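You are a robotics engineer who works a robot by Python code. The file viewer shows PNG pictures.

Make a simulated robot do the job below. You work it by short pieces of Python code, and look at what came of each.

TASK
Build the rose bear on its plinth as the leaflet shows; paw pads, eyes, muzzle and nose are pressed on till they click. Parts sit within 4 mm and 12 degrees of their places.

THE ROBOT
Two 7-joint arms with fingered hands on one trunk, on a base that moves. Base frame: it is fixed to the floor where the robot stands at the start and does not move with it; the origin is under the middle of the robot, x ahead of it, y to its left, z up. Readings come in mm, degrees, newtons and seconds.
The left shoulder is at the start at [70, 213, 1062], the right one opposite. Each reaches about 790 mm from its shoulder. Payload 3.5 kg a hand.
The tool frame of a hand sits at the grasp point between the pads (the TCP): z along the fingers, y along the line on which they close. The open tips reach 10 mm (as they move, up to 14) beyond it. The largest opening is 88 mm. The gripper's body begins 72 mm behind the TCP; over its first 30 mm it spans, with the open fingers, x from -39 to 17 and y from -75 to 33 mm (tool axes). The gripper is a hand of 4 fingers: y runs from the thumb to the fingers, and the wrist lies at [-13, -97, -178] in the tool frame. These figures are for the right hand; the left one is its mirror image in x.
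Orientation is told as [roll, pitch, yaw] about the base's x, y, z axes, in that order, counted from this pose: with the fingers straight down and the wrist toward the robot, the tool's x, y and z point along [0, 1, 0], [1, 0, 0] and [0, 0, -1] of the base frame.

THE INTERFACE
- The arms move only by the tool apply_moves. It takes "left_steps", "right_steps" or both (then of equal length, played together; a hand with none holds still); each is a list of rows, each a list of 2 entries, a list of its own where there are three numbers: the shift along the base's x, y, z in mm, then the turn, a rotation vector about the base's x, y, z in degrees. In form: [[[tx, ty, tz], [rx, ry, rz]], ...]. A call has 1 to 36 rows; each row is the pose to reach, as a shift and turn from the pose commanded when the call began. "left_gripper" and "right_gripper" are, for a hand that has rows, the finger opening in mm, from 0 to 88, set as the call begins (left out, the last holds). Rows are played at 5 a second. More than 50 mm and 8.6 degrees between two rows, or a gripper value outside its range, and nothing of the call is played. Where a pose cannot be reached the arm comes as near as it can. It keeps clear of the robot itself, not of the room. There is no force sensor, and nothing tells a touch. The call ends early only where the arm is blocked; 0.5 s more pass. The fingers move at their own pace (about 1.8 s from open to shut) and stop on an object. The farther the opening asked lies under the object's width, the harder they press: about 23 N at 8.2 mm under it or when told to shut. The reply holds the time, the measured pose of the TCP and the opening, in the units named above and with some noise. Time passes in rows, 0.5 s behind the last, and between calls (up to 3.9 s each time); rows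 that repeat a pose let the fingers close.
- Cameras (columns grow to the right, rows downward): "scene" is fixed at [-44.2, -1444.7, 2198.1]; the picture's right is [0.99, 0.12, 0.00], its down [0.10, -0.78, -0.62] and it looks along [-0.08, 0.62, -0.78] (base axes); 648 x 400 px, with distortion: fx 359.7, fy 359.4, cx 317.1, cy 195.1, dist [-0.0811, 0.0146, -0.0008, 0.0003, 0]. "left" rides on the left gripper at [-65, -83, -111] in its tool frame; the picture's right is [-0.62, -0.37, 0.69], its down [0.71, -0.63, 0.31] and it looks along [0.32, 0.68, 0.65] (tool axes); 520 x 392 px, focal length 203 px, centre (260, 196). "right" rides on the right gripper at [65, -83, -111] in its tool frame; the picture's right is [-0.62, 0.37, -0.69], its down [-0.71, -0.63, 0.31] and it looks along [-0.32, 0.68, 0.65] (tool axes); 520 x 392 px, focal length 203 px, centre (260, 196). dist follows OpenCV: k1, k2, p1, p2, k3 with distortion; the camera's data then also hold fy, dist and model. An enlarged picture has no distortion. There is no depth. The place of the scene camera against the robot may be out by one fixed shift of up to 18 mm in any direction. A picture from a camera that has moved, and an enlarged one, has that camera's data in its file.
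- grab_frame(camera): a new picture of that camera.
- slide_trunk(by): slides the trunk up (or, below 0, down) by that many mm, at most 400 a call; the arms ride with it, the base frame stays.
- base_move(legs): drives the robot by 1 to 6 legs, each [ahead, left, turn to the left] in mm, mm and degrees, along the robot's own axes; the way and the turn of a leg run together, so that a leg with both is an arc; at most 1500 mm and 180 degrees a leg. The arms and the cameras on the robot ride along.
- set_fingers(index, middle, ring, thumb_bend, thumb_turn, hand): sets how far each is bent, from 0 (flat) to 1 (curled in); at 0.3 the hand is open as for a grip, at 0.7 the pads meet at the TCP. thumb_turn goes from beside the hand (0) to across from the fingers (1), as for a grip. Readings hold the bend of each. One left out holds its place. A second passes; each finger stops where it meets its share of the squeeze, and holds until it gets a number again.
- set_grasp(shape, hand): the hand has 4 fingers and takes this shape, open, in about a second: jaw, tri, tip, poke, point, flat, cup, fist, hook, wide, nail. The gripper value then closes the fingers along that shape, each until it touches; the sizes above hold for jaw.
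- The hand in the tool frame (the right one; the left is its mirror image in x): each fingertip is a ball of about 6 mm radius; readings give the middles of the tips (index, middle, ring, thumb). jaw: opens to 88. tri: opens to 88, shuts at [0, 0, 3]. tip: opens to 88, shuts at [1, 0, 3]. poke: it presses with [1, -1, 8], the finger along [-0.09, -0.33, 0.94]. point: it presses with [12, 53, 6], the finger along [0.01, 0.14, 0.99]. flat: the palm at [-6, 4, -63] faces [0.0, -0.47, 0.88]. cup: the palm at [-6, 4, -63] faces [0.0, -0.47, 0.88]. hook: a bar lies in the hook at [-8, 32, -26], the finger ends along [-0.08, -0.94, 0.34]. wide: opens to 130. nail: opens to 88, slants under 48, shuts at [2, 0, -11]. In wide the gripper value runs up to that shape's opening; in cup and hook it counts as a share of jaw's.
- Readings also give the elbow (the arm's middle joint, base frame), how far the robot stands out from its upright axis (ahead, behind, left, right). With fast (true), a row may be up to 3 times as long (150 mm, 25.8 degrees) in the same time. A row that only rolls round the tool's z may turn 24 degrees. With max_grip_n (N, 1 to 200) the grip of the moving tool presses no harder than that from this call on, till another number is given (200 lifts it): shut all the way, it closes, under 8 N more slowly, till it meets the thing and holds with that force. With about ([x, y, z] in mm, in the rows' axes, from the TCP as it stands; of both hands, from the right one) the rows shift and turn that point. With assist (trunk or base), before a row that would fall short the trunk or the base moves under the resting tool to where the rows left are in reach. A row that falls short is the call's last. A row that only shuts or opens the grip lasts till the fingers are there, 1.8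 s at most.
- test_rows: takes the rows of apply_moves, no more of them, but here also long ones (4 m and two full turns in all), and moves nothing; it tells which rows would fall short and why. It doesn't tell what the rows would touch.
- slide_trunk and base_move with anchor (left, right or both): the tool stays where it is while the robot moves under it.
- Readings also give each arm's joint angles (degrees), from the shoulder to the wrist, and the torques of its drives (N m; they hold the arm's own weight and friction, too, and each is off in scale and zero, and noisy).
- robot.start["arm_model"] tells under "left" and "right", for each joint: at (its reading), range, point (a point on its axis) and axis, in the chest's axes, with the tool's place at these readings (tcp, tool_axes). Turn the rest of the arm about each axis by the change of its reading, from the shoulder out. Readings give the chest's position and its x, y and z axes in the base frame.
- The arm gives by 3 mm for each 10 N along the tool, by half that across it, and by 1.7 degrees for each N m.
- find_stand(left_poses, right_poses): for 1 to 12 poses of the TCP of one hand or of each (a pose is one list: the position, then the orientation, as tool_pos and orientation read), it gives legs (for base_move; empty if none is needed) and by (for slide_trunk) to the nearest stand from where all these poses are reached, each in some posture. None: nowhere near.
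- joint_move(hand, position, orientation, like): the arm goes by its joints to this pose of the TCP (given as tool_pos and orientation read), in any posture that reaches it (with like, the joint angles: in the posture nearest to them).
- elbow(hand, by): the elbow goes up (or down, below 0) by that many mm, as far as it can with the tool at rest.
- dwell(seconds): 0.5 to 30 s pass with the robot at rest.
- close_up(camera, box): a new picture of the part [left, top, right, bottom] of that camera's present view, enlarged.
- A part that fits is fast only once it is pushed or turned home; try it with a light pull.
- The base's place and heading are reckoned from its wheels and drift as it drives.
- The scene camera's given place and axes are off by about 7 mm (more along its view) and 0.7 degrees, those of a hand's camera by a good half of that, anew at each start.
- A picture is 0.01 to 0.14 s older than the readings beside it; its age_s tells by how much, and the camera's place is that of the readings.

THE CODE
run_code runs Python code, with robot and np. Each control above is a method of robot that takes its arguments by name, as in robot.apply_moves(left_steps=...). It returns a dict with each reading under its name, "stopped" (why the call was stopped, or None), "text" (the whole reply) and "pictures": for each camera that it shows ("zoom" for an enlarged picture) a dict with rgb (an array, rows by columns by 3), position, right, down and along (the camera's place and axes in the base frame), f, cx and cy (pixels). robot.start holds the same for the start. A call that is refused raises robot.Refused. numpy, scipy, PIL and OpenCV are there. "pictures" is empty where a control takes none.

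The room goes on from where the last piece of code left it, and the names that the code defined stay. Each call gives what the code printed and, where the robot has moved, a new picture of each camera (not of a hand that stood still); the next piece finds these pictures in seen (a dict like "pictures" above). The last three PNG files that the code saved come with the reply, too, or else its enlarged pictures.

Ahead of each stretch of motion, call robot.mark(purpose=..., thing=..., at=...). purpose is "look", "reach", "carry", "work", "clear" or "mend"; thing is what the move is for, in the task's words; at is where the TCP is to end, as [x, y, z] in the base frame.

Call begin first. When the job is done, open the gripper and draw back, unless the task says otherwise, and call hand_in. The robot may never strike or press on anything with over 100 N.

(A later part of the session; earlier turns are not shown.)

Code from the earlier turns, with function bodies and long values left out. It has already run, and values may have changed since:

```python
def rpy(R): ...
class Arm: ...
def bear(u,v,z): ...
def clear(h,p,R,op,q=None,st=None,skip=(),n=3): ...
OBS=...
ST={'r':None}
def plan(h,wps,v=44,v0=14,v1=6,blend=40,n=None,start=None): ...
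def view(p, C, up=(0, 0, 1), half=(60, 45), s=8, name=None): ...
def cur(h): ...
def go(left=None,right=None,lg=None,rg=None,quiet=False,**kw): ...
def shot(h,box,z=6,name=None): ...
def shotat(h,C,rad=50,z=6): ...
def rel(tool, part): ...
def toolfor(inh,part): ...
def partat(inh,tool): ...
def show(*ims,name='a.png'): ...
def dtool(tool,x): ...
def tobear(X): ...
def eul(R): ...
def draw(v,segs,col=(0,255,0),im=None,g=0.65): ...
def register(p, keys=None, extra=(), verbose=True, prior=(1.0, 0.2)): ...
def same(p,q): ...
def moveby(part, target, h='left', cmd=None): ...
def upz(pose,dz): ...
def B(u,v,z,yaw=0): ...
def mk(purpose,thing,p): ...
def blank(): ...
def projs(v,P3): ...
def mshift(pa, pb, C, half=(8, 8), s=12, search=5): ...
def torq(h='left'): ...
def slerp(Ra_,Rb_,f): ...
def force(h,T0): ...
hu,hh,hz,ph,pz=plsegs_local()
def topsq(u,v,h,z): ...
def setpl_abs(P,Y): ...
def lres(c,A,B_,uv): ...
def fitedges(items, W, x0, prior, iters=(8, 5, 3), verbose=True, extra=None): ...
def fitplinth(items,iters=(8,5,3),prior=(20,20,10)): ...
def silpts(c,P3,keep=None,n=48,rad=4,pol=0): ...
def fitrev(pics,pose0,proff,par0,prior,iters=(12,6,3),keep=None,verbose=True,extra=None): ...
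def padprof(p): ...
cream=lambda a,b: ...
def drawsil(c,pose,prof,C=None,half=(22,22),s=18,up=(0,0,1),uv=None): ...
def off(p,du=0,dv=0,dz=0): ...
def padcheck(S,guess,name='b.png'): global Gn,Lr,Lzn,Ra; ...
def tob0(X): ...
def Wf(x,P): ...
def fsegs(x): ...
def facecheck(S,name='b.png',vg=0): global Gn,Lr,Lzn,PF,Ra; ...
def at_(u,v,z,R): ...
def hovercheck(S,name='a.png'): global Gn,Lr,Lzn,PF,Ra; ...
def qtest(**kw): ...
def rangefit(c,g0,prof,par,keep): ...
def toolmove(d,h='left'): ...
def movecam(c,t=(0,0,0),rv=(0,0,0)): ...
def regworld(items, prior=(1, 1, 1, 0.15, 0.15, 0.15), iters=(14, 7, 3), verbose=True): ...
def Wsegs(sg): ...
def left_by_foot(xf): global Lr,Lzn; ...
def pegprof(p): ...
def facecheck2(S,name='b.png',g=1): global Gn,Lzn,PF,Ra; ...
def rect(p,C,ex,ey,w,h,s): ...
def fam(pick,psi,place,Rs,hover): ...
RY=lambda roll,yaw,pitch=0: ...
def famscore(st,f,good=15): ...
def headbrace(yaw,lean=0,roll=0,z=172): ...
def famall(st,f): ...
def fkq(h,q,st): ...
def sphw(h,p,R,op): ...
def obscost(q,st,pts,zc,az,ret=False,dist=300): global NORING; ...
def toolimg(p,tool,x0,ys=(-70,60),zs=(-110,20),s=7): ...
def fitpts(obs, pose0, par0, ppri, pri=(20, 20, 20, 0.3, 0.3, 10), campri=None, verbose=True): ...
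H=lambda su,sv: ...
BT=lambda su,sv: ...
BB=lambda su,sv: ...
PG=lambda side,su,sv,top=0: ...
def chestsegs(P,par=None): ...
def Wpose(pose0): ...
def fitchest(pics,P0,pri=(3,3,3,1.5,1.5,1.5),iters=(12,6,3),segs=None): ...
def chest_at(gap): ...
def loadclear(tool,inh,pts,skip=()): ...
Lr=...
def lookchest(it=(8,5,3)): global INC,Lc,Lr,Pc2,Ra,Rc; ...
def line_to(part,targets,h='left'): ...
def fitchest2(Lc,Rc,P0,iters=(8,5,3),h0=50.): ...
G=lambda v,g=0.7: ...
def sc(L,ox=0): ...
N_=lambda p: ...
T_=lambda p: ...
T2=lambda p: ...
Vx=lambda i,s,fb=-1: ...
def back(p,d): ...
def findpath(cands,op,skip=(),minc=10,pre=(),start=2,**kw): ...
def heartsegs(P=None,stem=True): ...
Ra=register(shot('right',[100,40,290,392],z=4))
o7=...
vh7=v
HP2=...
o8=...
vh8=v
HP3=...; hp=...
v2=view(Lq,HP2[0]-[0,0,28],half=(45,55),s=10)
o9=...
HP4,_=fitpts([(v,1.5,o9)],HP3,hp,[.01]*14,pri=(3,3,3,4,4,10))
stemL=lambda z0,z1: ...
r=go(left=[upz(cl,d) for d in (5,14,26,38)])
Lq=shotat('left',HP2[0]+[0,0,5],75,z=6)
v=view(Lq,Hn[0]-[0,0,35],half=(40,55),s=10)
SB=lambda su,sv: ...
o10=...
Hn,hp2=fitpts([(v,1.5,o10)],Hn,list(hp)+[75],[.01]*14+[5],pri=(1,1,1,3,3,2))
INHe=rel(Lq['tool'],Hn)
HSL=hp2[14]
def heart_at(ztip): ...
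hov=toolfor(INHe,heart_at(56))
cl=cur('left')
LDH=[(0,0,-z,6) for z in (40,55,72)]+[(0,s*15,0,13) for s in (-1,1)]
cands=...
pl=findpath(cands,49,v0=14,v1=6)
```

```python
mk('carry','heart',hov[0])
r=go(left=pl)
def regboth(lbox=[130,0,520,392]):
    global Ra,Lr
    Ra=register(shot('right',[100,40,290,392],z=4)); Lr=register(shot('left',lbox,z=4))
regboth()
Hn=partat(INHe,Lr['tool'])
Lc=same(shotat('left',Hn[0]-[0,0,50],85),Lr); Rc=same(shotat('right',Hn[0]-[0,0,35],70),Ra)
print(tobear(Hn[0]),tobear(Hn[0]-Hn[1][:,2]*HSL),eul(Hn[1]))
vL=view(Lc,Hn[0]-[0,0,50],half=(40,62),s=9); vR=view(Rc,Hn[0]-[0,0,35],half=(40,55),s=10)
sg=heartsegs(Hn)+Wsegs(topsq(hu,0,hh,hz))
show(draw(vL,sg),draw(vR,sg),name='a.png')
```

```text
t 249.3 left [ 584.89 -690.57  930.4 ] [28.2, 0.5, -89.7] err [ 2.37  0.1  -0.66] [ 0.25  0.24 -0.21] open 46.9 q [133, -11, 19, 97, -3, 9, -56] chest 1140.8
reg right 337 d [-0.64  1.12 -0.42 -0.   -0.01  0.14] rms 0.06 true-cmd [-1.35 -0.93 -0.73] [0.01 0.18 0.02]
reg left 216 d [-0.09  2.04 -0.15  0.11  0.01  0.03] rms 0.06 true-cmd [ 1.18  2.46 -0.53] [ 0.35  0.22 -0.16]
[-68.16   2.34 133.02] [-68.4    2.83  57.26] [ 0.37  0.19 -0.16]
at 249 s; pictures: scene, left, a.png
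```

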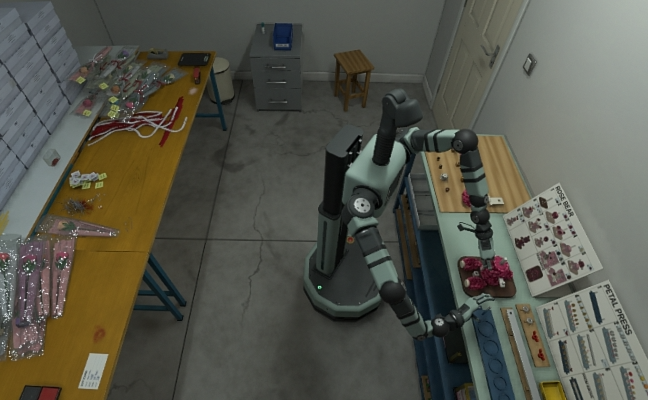

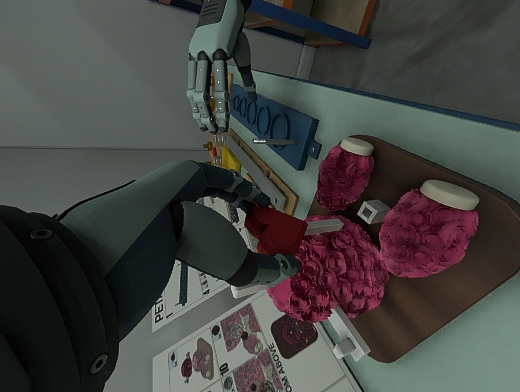

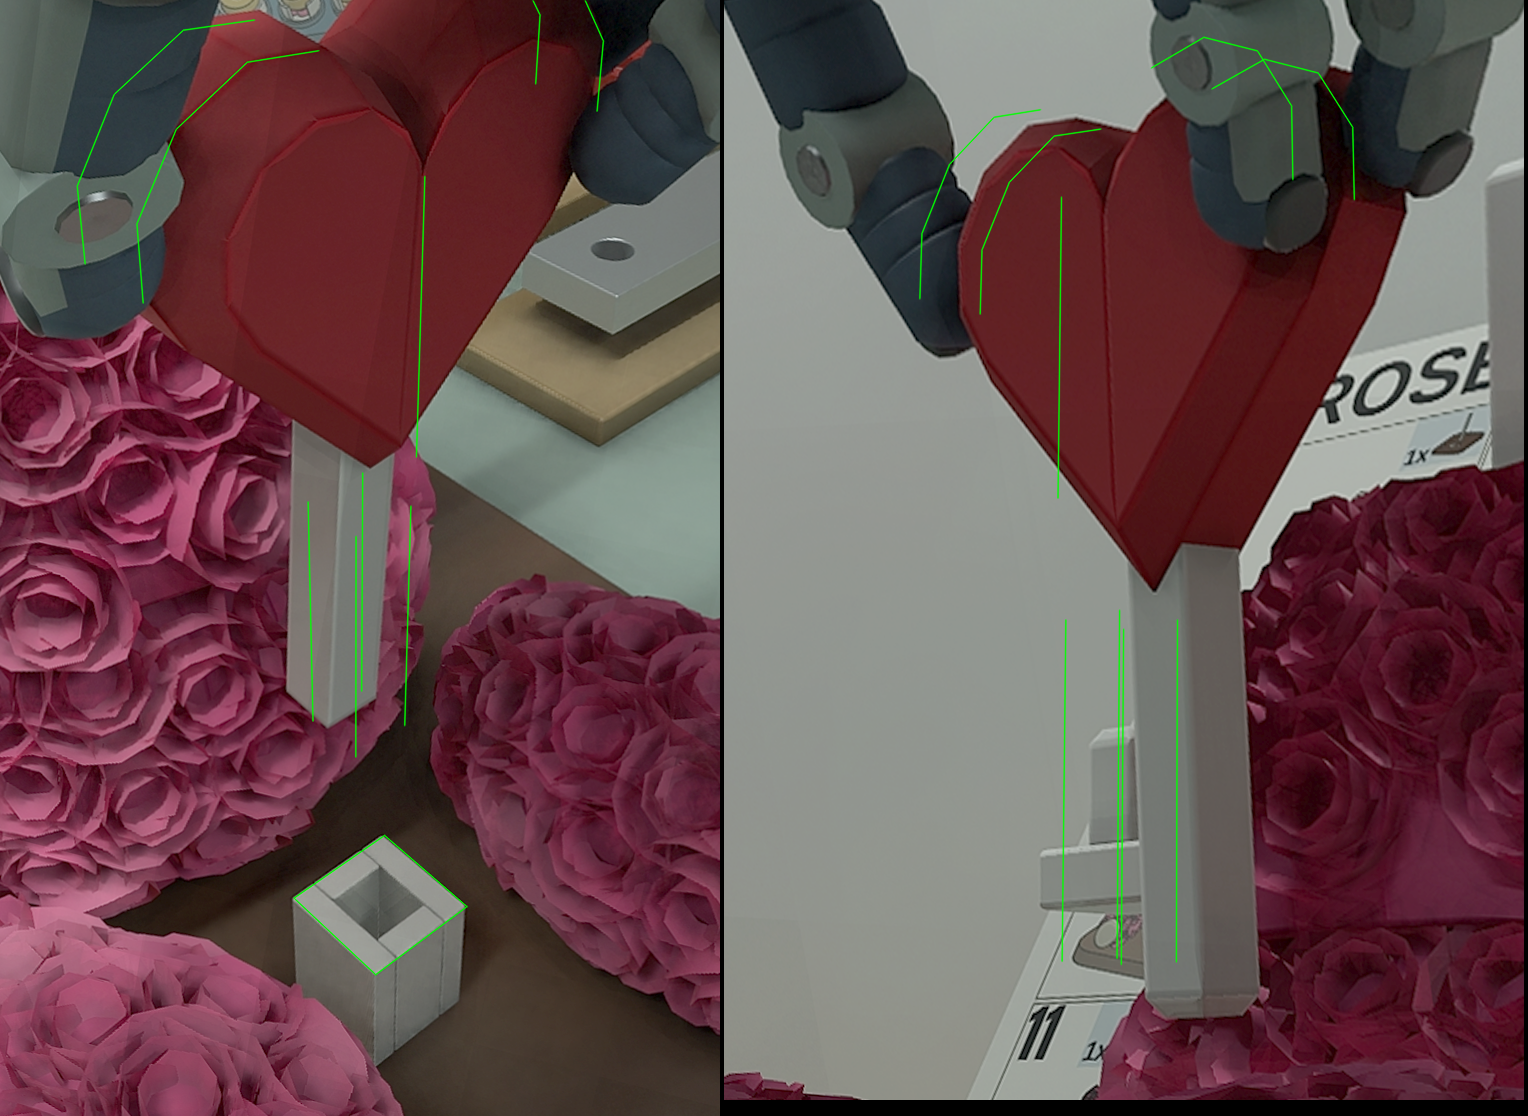

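```python
oL=[(N_,(423,167)),(T_,(401,445)),(T2,(371,467)),(Vx(0,1,1),(259,10)),(Vx(0,1),(323,44)),(Vx(1,1),(247,56)),(SB(1,1),(287,690)),(SB(-1,1),(329,727)),(SB(-1,-1),(377,698))]
oR=[(f,(u-724,v_)) for f,(u,v_) in [(N_,(1104,203)),(T_,(1116,521)),(T2,(1155,591)),(Vx(4,-1),(1342,198)),(Vx(4,-1,1),(1406,203)),(SB(-1,1),(1147,1002)),(SB(-1,-1),(1201,997)),(SB(1,-1),(1260,1000))]]
Hn2,hp3=fitpts([(vL,1.5,oL),(vR,1.5,oR),(vh8,2,o8),(vh7,2,o7)][:2],Hn,hp2,[.5,.3,1.5,1.5]+[.8]*10+[3],pri=(8,8,8,8,8,8),campri=[0.1,0.1])
hp=hp3[:14]; HSL=hp3[14]
print(tobear(Hn2[0]),tobear(Hn2[0]-Hn2[1][:,2]*HSL),eul(Hn2[1]),rel(Lr['tool'],Hn2)[0])
sg=heartsegs(Hn2)+Wsegs(topsq(hu,0,hh,hz))
show(draw(vL,sg),draw(vR,sg),name='a.png'); print(ST['r']['left_fingertips'])
```

```text
pose [ 589.84 -690.53  928.96] [ 0.37 -3.37  3.94] sd [0.26 0.2  0.17 0.15 0.19 0.73]
par [ 9.11  4.35 32.23 38.71  8.45 12.09 16.46 13.37 23.24 10.18 27.74  3.42 28.29 -4.66 78.88] sd [0.22 0.09 0.22 0.19 0.28 0.23 0.28 0.27 0.8  0.8  0.8  0.8  0.34 0.33 0.19] cam [-0.  -0.   0.1  0.   0.  -0.1]
res max 3.4 rms 1.16
[-64.62  -0.73 132.48] [-59.98  -0.33  53.73] [ 0.37 -3.37 -1.38] [4.67 2.4  4.25]
[[-9.5, 26.5, 3.0], [8.1, 32.8, 2.7], [20.8, -2.8, -55.3], [0.0, -29.8, 3.6]]
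at 249 s; pictures: a.png
```

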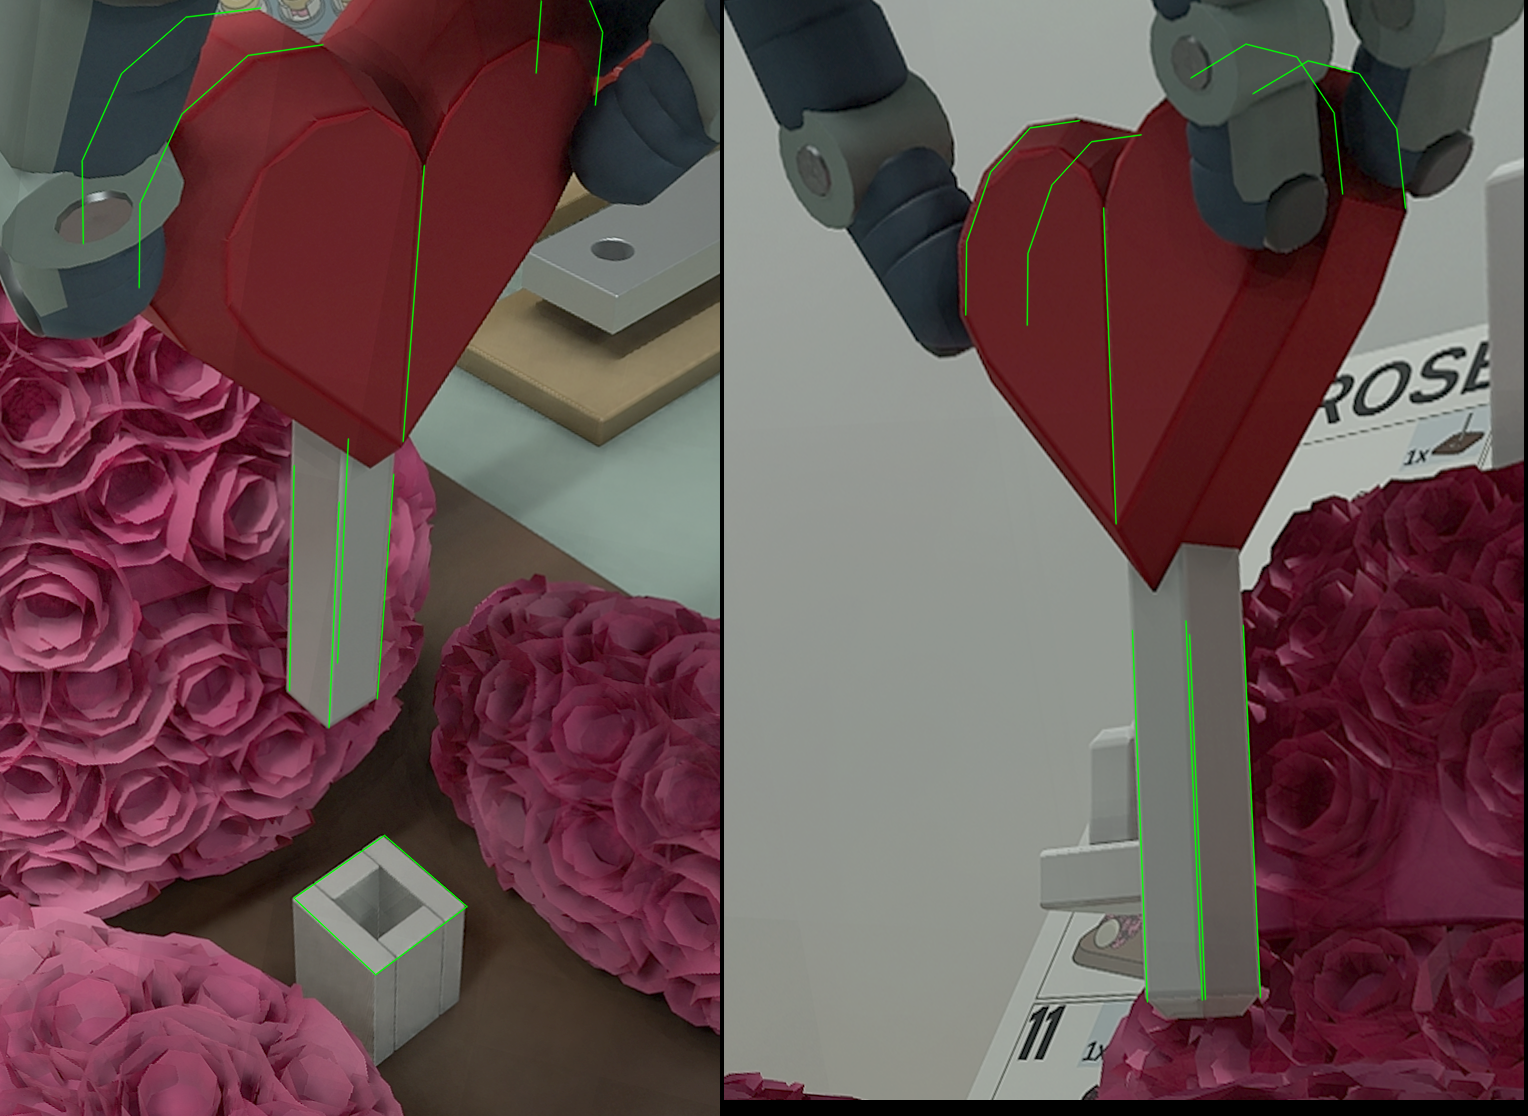

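```python
INHe=rel(Lr['tool'],Hn2); HTIP=HSL+1.7
def heart_at(ztip): return B(hu,0,ztip+HTIP)
tg=moveby(Hn2,heart_at(hz+3)); m_=moveby(Hn2,heart_at(hz+17))
mk('carry','heart',tg[0])
r=go(left=plan('left',[m_,tg],v=12,v0=8,v1=4,blend=8)); print(r['left_fingertips'])
def lookheart(zvis=47,name='a.png',it=(10,5,3)):
    global Hn2,INHe,Lc,Rc
    regboth(); g=partat(INHe,Lr['tool'])
    Lc=same(shotat('left',g[0]-[0,0,50],85),Lr); Rc=same(shotat('right',g[0]-[0,0,25],60),Ra)
    zt=tobear(g[0])[2]; s_=3.93; zl=max(-HSL,hz+5-zt); zr=max(-HSL,zvis+1-zt)
    Ls=[((s_,s_,-41),(s_,s_,zl)),((-s_,-s_,-43),(-s_,-s_,zl)),((-hp[0],0,-2),(-hp[0],0,-hp[2]+2))]
    if zt-HSL>hz+0.5: Ls+=[((s_,s_,-HSL),(-s_,s_,-HSL)),((-s_,s_,-HSL),(-s_,-s_,-HSL))]
    Rs=[((-s_,s_,-40),(-s_,s_,zr)),((s_,-s_,-38),(s_,-s_,zr)),((-hp[0],0,-2),(-hp[0],0,-hp[2]+2))] if zr<-44 else [((-hp[0],0,-2),(-hp[0],0,-hp[2]+2))]
    x=fitedges([(Lc,Ls),(Rc,Rs)],Wpose(g),np.zeros(6),(1,1,0.7,1.5,1.5,1.5),it)
    Hn2=dtool(g,x); n_=rel(Lr['tool'],Hn2); print('slip',np.round(n_[0]-INHe[0],2)); INHe=n_
    print('notch',tobear(Hn2[0]),'tip',tobear(Hn2[0]-Hn2[1][:,2]*HTIP),eul(Hn2[1]))
    vL=view(Lc,g[0]-[0,0,45],half=(40,52),s=10); vR=view(Rc,g[0]-[0,0,25],half=(40,52),s=10)
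    sg=heartsegs(Hn2)+Wsegs(topsq(hu,0,hh,hz))+Wsegs(topsq(hu,0,4.4,hz))
    show(draw(vL,sg),draw(vR,sg),name=name)
lookheart()
```

```text
t 250.6 left [ 581.89 -690.49  903.8 ] [25.5, -0.1, -88.1] err [ 4.22  0.06 -0.39] [ 0.22 -0.39  0.02] open 46.6 q [129, -11, 19, 96, -4, 10, -55] chest 1140.8
[[-7.6, 27.5, 2.7], [7.2, 33.4, 2.7], [20.8, -2.8, -55.3], [-2.0, -29.9, 1.2]]
reg right 327 d [-0.62  1.24 -0.42 -0.01 -0.    0.15] rms 0.05 true-cmd [-1.37 -0.8  -0.73] [0.   0.18 0.02]
reg left 190 d [ 0.17  2.73 -0.82  0.06  0.09  0.  ] rms 0.07 true-cmd [ 2.81  3.28 -1.02] [ 0.26 -0.27  0.  ]
fit [-0.08  0.39  0.27 -0.66  0.93  0.53] sd [0.16 0.28 0.27 0.3  0.22 1.26] res [ 0.8 -1.   0.4  0.1  0.3  0.5 -0.1  0. ]
slip [ 0.05 -0.4  -0.27]
notch [-67.79   1.04 105.12] tip [-68.48   0.07  24.55] [-0.69  0.5   0.72]
at 251 s; pictures: scene, left, a.png
```

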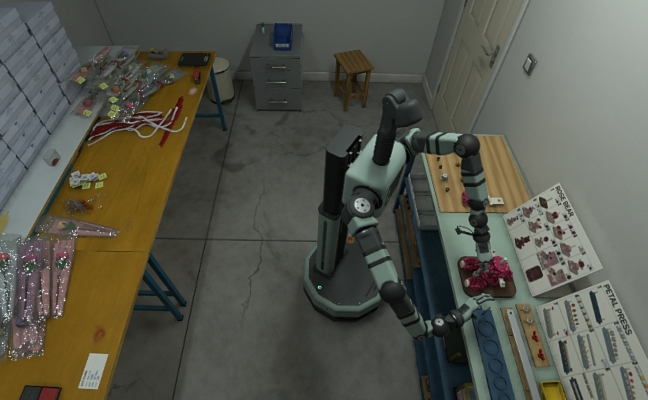

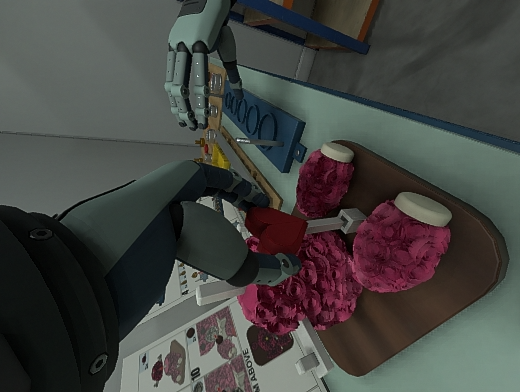

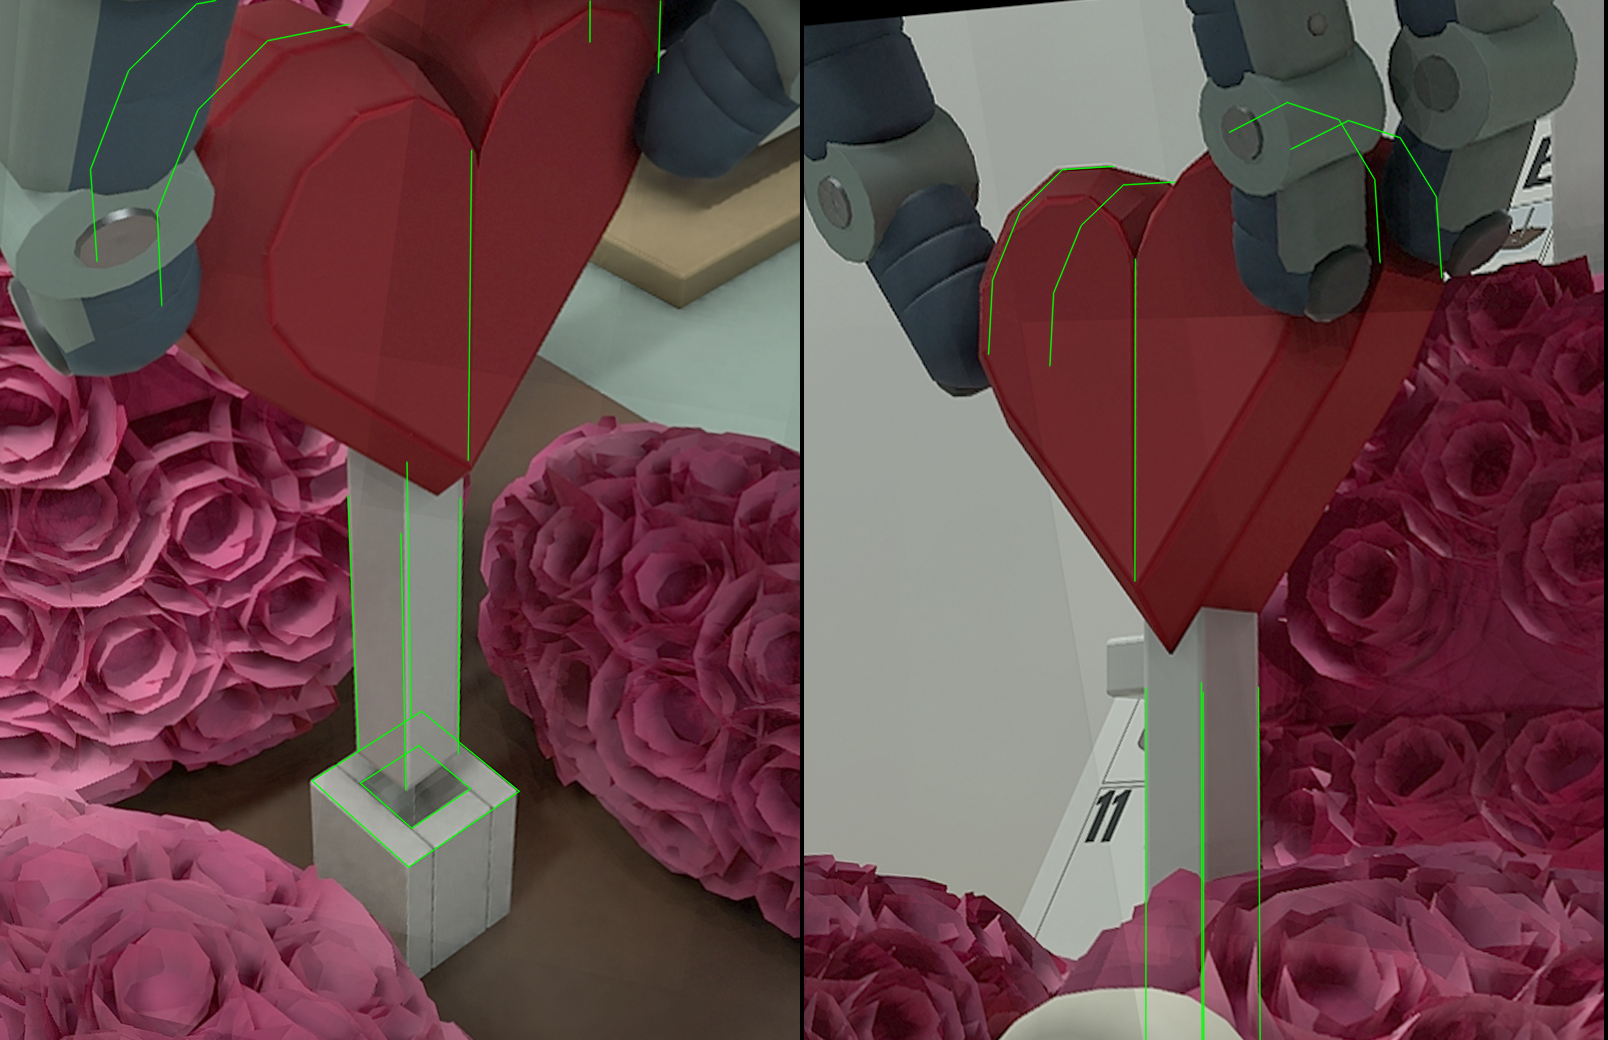

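```python
import inspect
lookheart(); print(hp,HSL,HTIP,hh,hz)
print({k:v for k,v in OBS.items()})
```

```text
reg right 330 d [-0.62  1.23 -0.42 -0.01 -0.    0.15] rms 0.05 true-cmd [-1.36 -0.81 -0.72] [0.   0.19 0.02]
reg left 190 d [ 0.17  2.73 -0.83  0.06  0.09  0.  ] rms 0.07 true-cmd [ 2.81  3.28 -1.03] [ 0.26 -0.27  0.  ]
fit [-0.02  0.06  0.09 -0.05  0.01  0.35] sd [0.16 0.27 0.27 0.28 0.22 1.17] res [ 0.5 -0.7  0.4 -0.2  0.2  0.4 -0.3  0.1]
slip [ 0.02 -0.06 -0.08]
notch [-67.8    1.11 105.2 ] tip [-68.51   0.06  24.63] [-0.74  0.52  1.06]
[ 9.11  4.35 32.23 38.71  8.45 12.09 16.46 13.37 23.24 10.18 27.74  3.42 28.29 -4.66] 78.88236450646785 80.58236450646785 8.27559895757426 21.609839886533855
{'table': ('box', array([ 750.05, -603.61,  380.  ]), (272, 905, 400), 7.81542663297875), 'board': ('box', (683, -52, 782.5), (250, 280, 3), 7.81542663297875), 'wall': ('box', array([1054.47, -460.89, 1000.  ]), (50, 1500, 1000), 7.81542663297875), 'plinth': ('box', array([ 639.18, -685.2 ,  788.98]), (118, 94, 7.5), np.float64(5.323240366508528)), 'post': ('box', array([ 654.11, -683.81,  873.58]), (6, 6, np.float64(77.09374148660817)), np.float64(5.323240366508528)), 'hsock': ('box', array([ 584.85, -690.26,  807.18]), (8.2, 8.2, 10.7), np.float64(5.323240366508528)), 'press': ('box', array([  733.43, -1097.76,   806.48]), (190, 285, 25), 7.81542663297875), 'presspin': ('cyl', array([ 594.38, -862.47,  875.33]), 6, 780, np.float64(877.32948384907)), 'belly': ('ell', array([ 654.11, -683.81,  829.48]), (48.5, 52, 43), np.float64(5.323240366508528)), 'legR': ('ell', array([ 576.71, -737.02,  817.98]), (42, 26, 27), np.float64(5.323240366508528)), 'arm1': ('ell', (681, 155, 803), (42, 20, 19), 65), 'arm2': ('ell', (652, 37, 803), (42, 20, 19), 6), 'eye1': ('cyl', (483.6,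 -9), 8, 785.5, 809), 'eye2': ('cyl', (491, -68.5), 8, 785.5, 809), 'muzzle': ('cyl', (505, -145), 22, 785.5, 818), 'nose': ('cyl', (510, -226), 10, 785.5, 811), 'ear1': ('box', (563, 145, 820), (11, 19, 36), 8), 'ear2': ('box', (574, 72, 820), (11, 19, 36), 8), 'crown': ('cyl', (599, -145), 13, 785.5, 834), 'head': ('ell', (628, -279, 826), (55, 55, 50), 0), 'collar': ('box', (750, -266, 797), (40, 34, 11), 8), 'leaflet': ('box', array([ 903.53, -773.02,  919.94]), (450, 152, 3), array([[ 0.12, -0.49,  0.87],
       [-0.99, -0.06,  0.11],
       [ 0.  , -0.87, -0.49]])), 'legL': ('ell', array([ 568.22, -645.81,  817.98]), (42, 26, 27), np.float64(5.323240366508528)), 'tail': ('ell', array([ 728.5 , -676.88,  811.48]), (18, 18, 18), np.float64(-2.492186266470222)), 'pad1': ('ell', array([ 529.22, -651.75,  816.59]), (4, 16, 16), np.float64(6.28513753960417)), 'pad2': ('ell', array([ 537.92, -740.27,  816.38]), (4, 16, 16), np.float64(5.416801456014929)), 'chest': ('ell', array([ 654.11, -683.81,  858.18]), (43, 46, 55), np.float64(5.323240366508528)), 'bar': ('box', array([ 654.11, -683.81,  870.28]), (7.7, 83, 3.5), np.float64(5.323240366508528)), 'pegL': ('box', array([ 647.29, -610.62,  881.48]), (4, 4, 8), np.float64(5.323240366508528)), 'pegR': ('box', array([ 660.93, -756.99,  881.48]), (4, 4, 8), np.float64(5.323240366508528)), 'hholder': ('box', (587.2, -31.3, 798), (9, 9, 12), 7.5)}
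at 251 s; pictures: a.png
```

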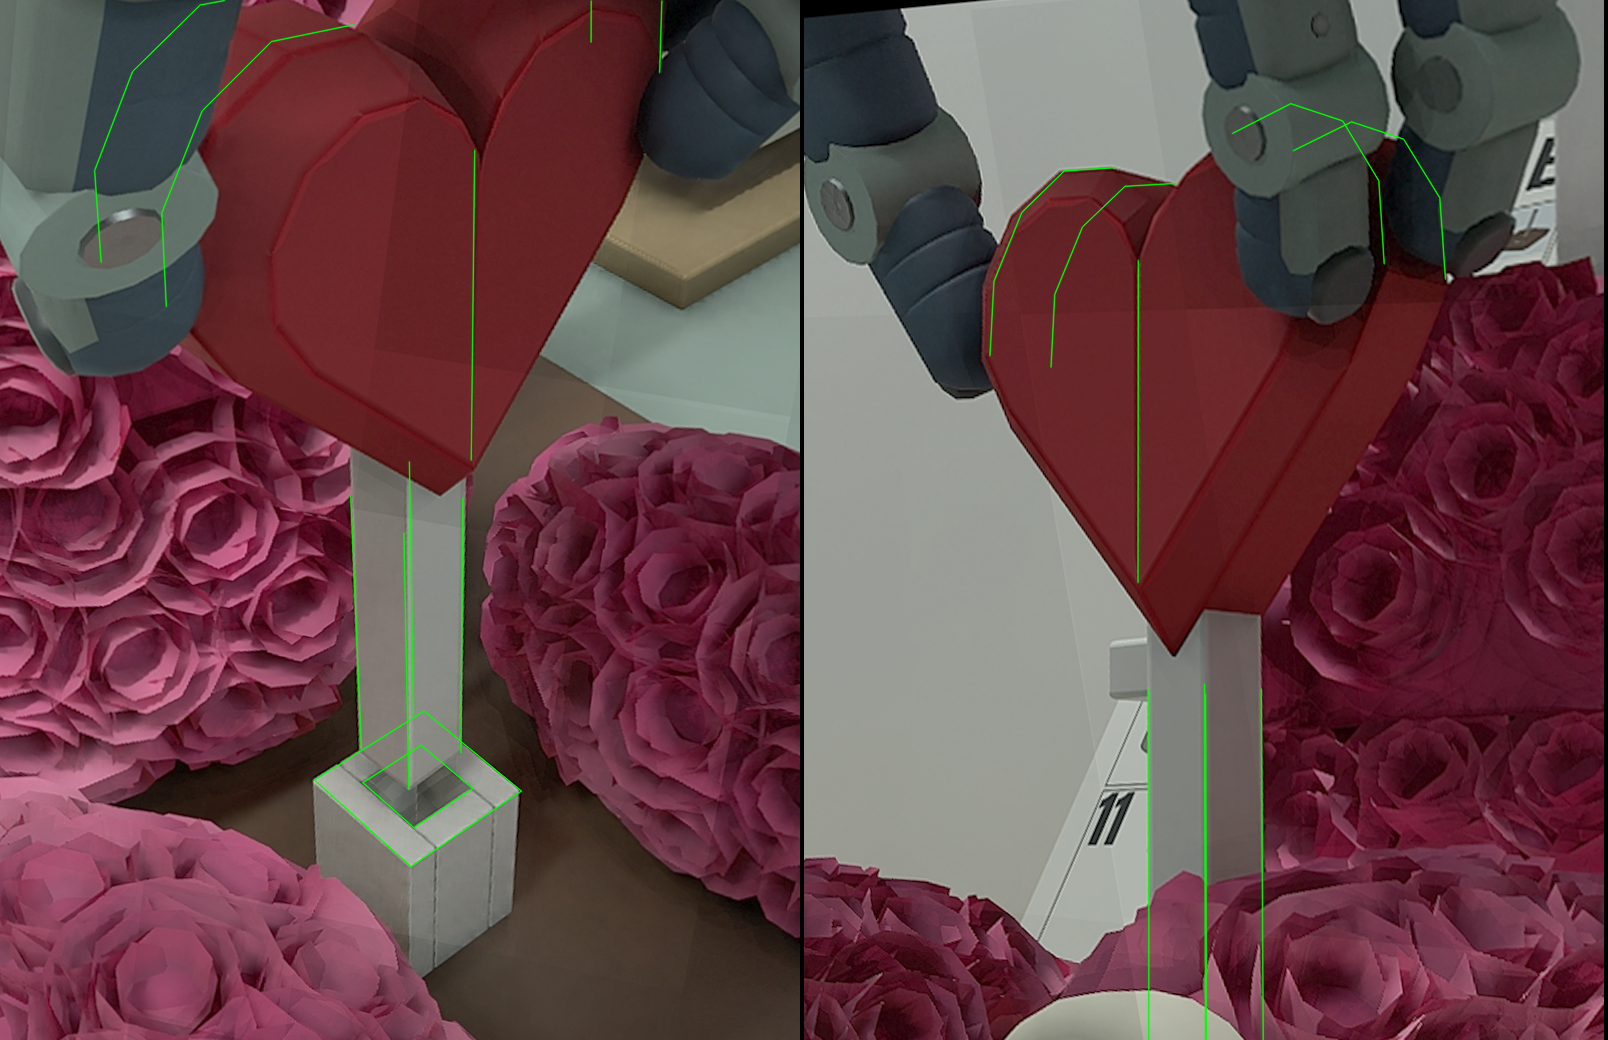

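```python
rows=line_to(Hn2,[heart_at(z) for z in (23,20,16,11,7)])
mk('carry','heart',rows[-1][0]); T0=torq('left')
go(left=rows); print(force('left',T0)); lookheart()
```

```text
t 251.9 left [ 578.29 -690.7   885.9 ] [25.4, 0.3, -89.2] err [ 2.32  0.98 -0.58] [-0.17  0.16 -0.02] open 46.7 q [126, -11, 18, 95, -4, 11, -56] chest 1140.8
[ 0.2 -0.1 -0.6]
reg right 331 d [-0.63  1.19 -0.44 -0.   -0.    0.15] rms 0.06 true-cmd [-1.37 -0.85 -0.82] [0.   0.19 0.02]
reg left 153 d [-0.33  2.37 -0.21  0.09  0.11  0.01] rms 0.07 true-cmd [ 1.01  3.59 -0.53] [0.01 0.22 0.02]
fit [ 0.25 -0.22  0.    0.52 -1.7   0.02] sd [0.23 0.31 0.7  0.57 0.7  1.37] res [ 0.8 -0.7 -0.3  0. ]
slip [0.22 0.23 0.1 ]
notch [-71.17   0.28  87.97] tip [-69.44   0.51   7.41] [ 0.16 -1.23  0.04]
at 252 s; pictures: scene, left, a.png
```

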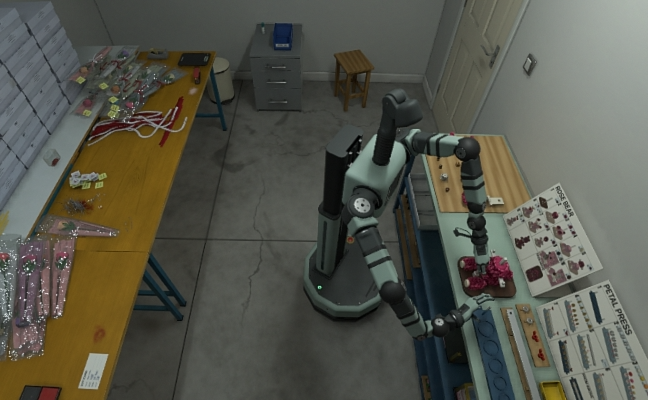

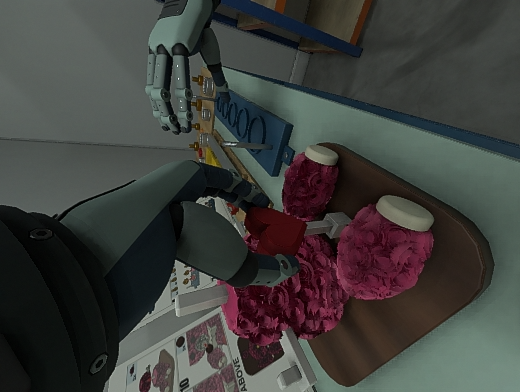

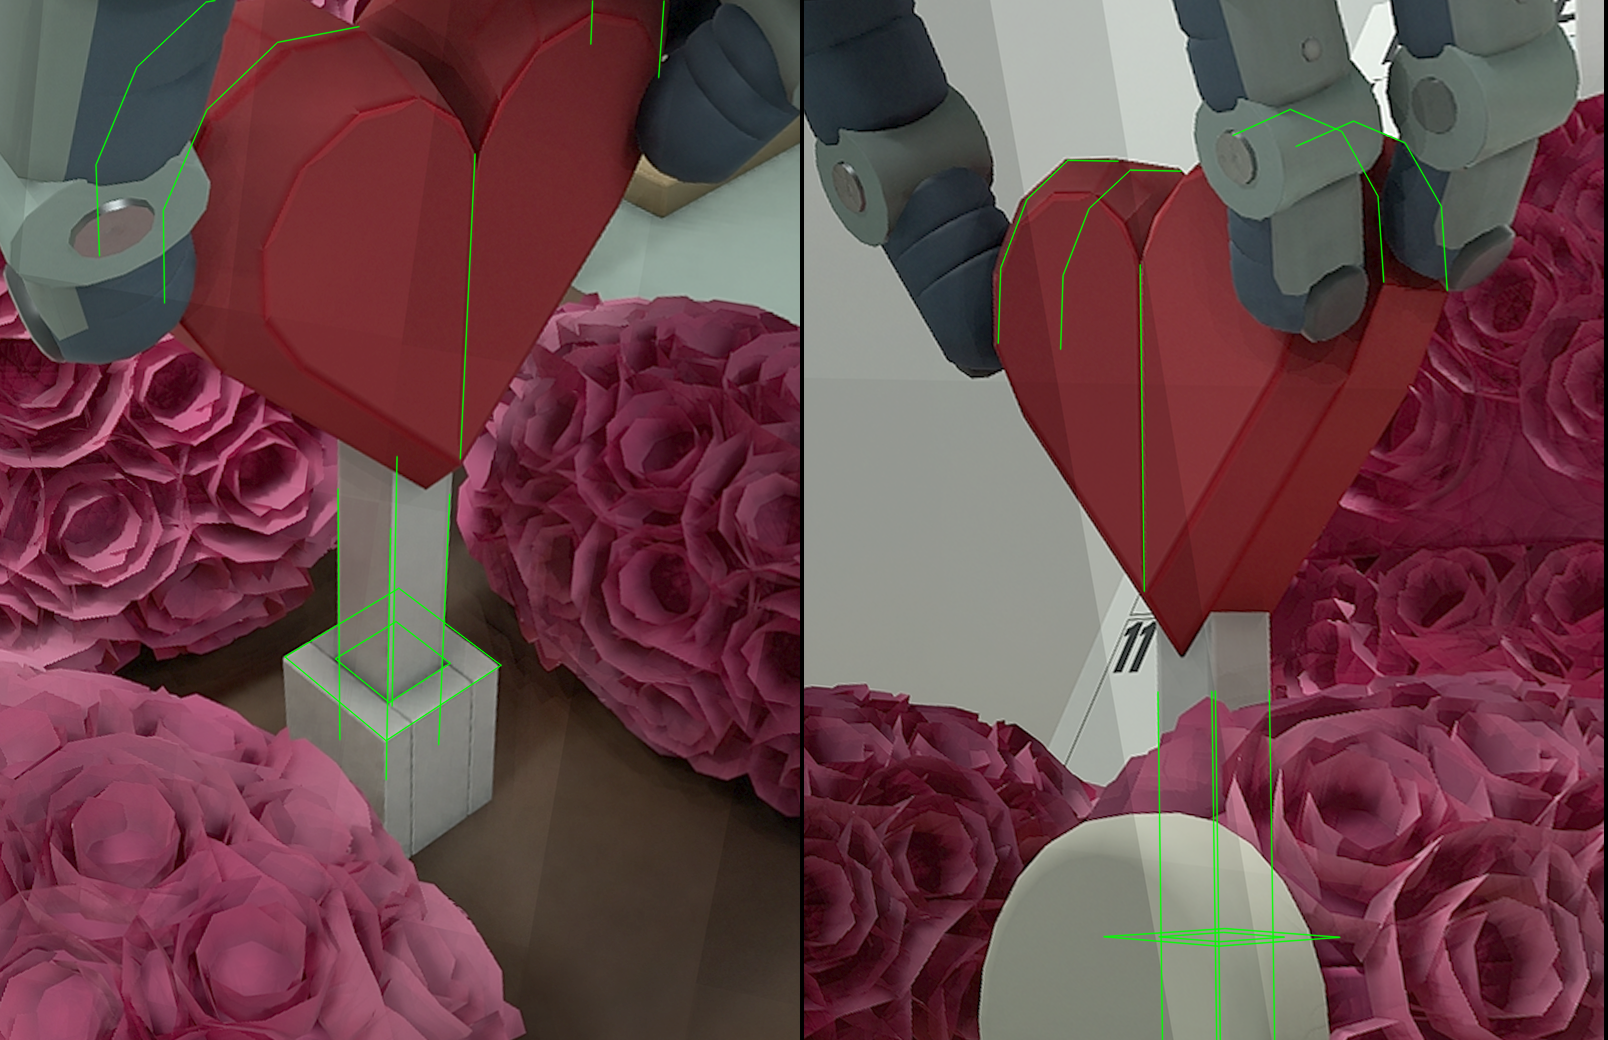

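```python
c0=cur('left')
rows=[(off(c0,0.6,0,-4)[0],c0[1]),(off(c0,0.8,0,-7.2)[0],c0[1])]
mk('carry','heart',rows[-1][0]); 
go(left=rows); print(force('left',T0)); lookheart()
```

```text
t 252.6 left [ 578.09 -690.6   878.1 ] [25.4, 0.3, -89.2] err [ 1.32  1.01 -1.18] [-0.17  0.16 -0.02] open 46.7 q [125, -11, 18, 95, -4, 12, -56] chest 1140.8
[-0.5  1.  -0.1]
reg right 335 d [-0.58  1.19 -0.44 -0.   -0.    0.14] rms 0.05 true-cmd [-1.26 -0.97 -0.82] [0.01 0.19 0.01]
reg left 138 d [0.69 2.4  0.4  0.1  0.04 0.04] rms 0.07 true-cmd [ 0.98  3.64 -0.66] [-0.02  0.25  0.03]
fit [-0.06  0.04 -0.   -0.13  0.42  0.16] sd [0.2  0.31 0.7  0.54 0.64 1.35] res [ 0.8 -0.7  0.   0.1]
slip [-0.05 -0.04 -0.02]
notch [-70.46   0.37  80.64] tip [-69.38   0.44   0.07] [ 0.04 -0.76  0.21]
at 253 s; pictures: scene, left, a.png
```

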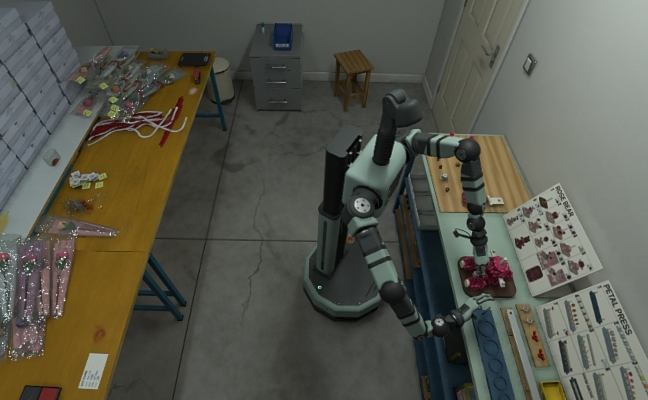

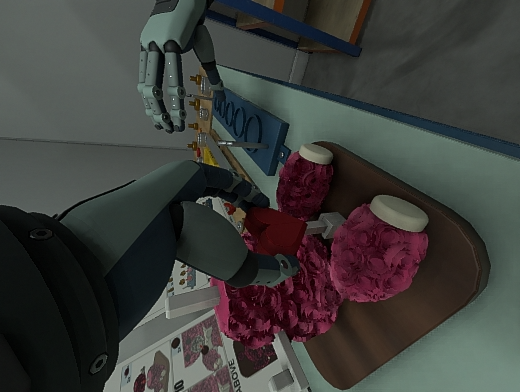

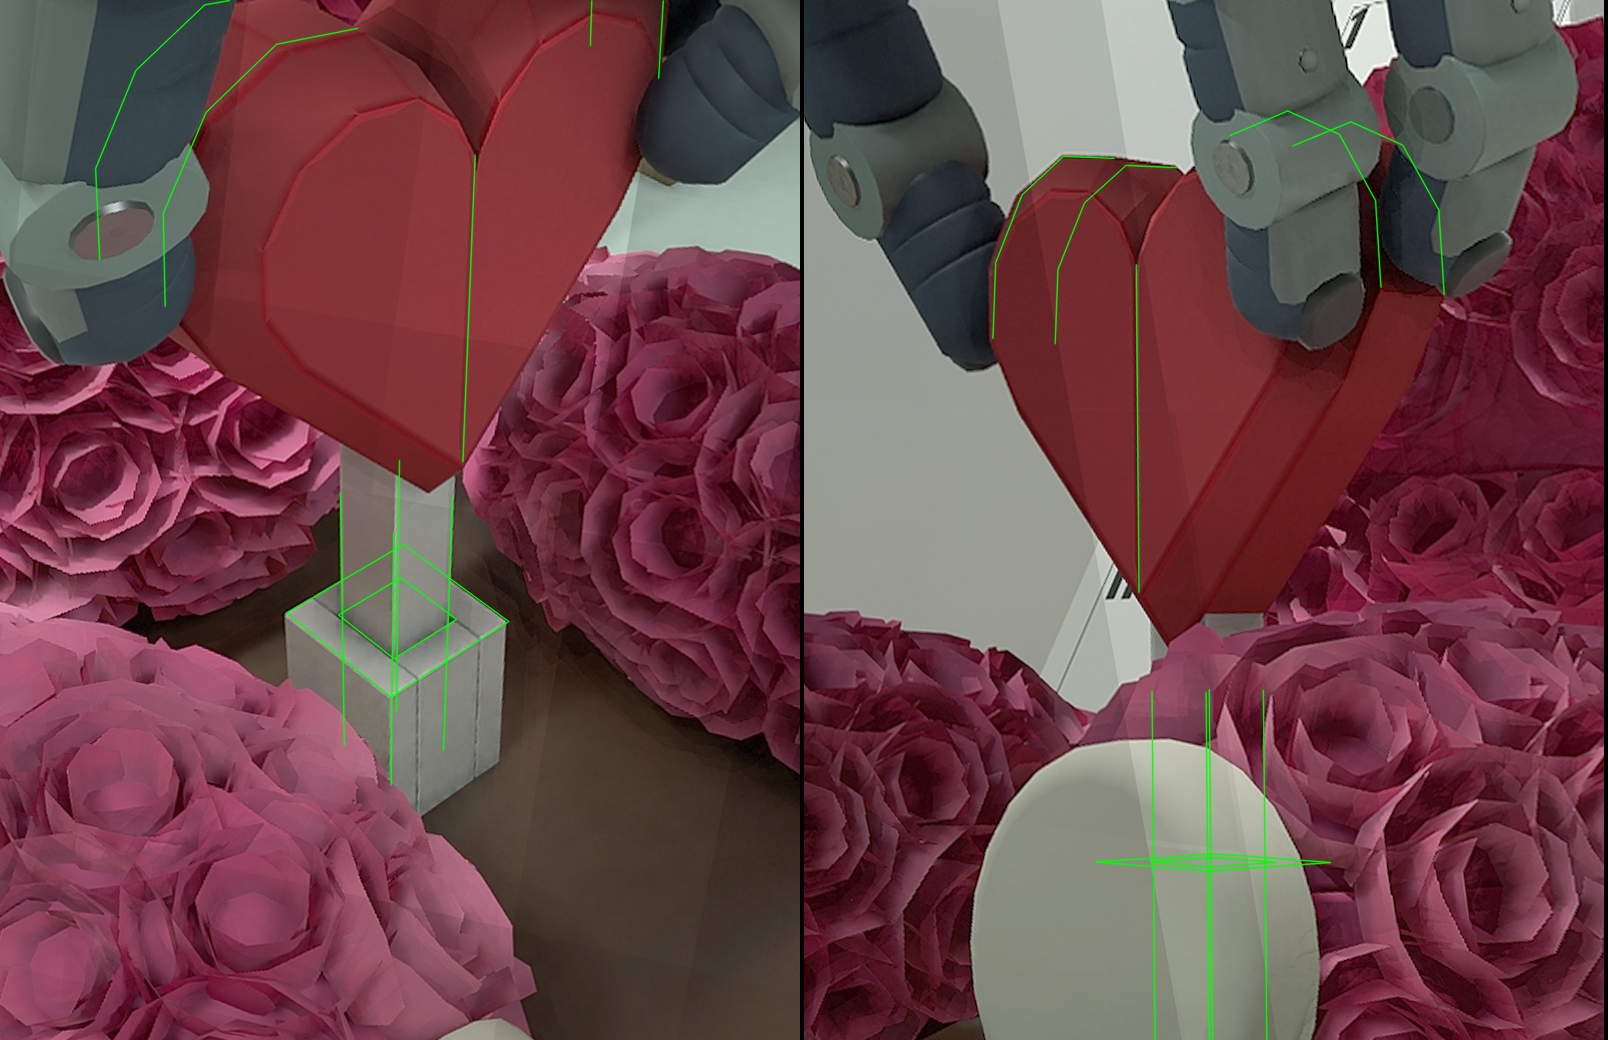

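```python
Cc=np.array([752,-266,800.])
ims=[]
for nm in ['LB3r','LB4','LB5','LB6','Lboard1','Lboard2','SC4','L0m','R0m_','Robs']:
    p=globals()[nm]
    d=Cc-np.array(p['position']); 
    print(nm,np.round(p['position']),round(np.linalg.norm(d)),np.round(projs(p,[Cc]),0) if True else '',p['rgb'].shape,p['f'])
```

```text
LB3r [ 475.  -82. 1067.] 426 [[1060.  821.]] (2273, 1734, 3) 1213.1142857142856
LB4 [ 615. -105. 1066.] 340 [[1530.  976.]] (1955, 2096, 3) 1012.3333333333336
LB5 [437.  35. 982.] 472 [[530. 932.]] (1955, 1847, 3) 1012.3333333333334
LB6 [463.  36. 937.] 440 [[445. 895.]] (1955, 1847, 3) 1012.3333333333334
Lboard1 [401.  -1. 950.] 465 [[ 1480. -1016.]] (1614, 1854, 3) 1211.7599999999998
Lboard2 [400.  -1. 920.] 457 [[ 1454. -1306.]] (1377, 1853, 3) 1213.3
SC4 [  -27. -1437.  2185.] 1974 [[477. 449.]] (1090, 727, 3) 2036.8999999999999
L0m [ 456.   -9. 1144.] 522 [[820. 136.]] (1520, 1161, 3) 812.0
R0m_ [ 276. -358. 1155.] 601 [[1271.  584.]] (897, 1492, 3) 1210.733333333333
Robs [ 413. -984.  834.] 795 [[475. 606.]] (1436, 1195, 3) 1211.2666666666667
at 253 s; pictures: none, as the robot has not moved
```

```python
vs=[view(globals()[nm],Cc,half=(55,42),s=8) for nm in ['LB3r','LB4','L0m','R0m_']]
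show(G(vs[0]),G(vs[1]),name='a.png'); show(G(vs[2]),G(vs[3]),name='b.png')
import os; print([f for f in os.listdir('.') if f.endswith('png')][:80])
```

```text
['t.png', 'a.png', 'c.png', 'b.png']
at 253 s; pictures: a.png, b.png
```

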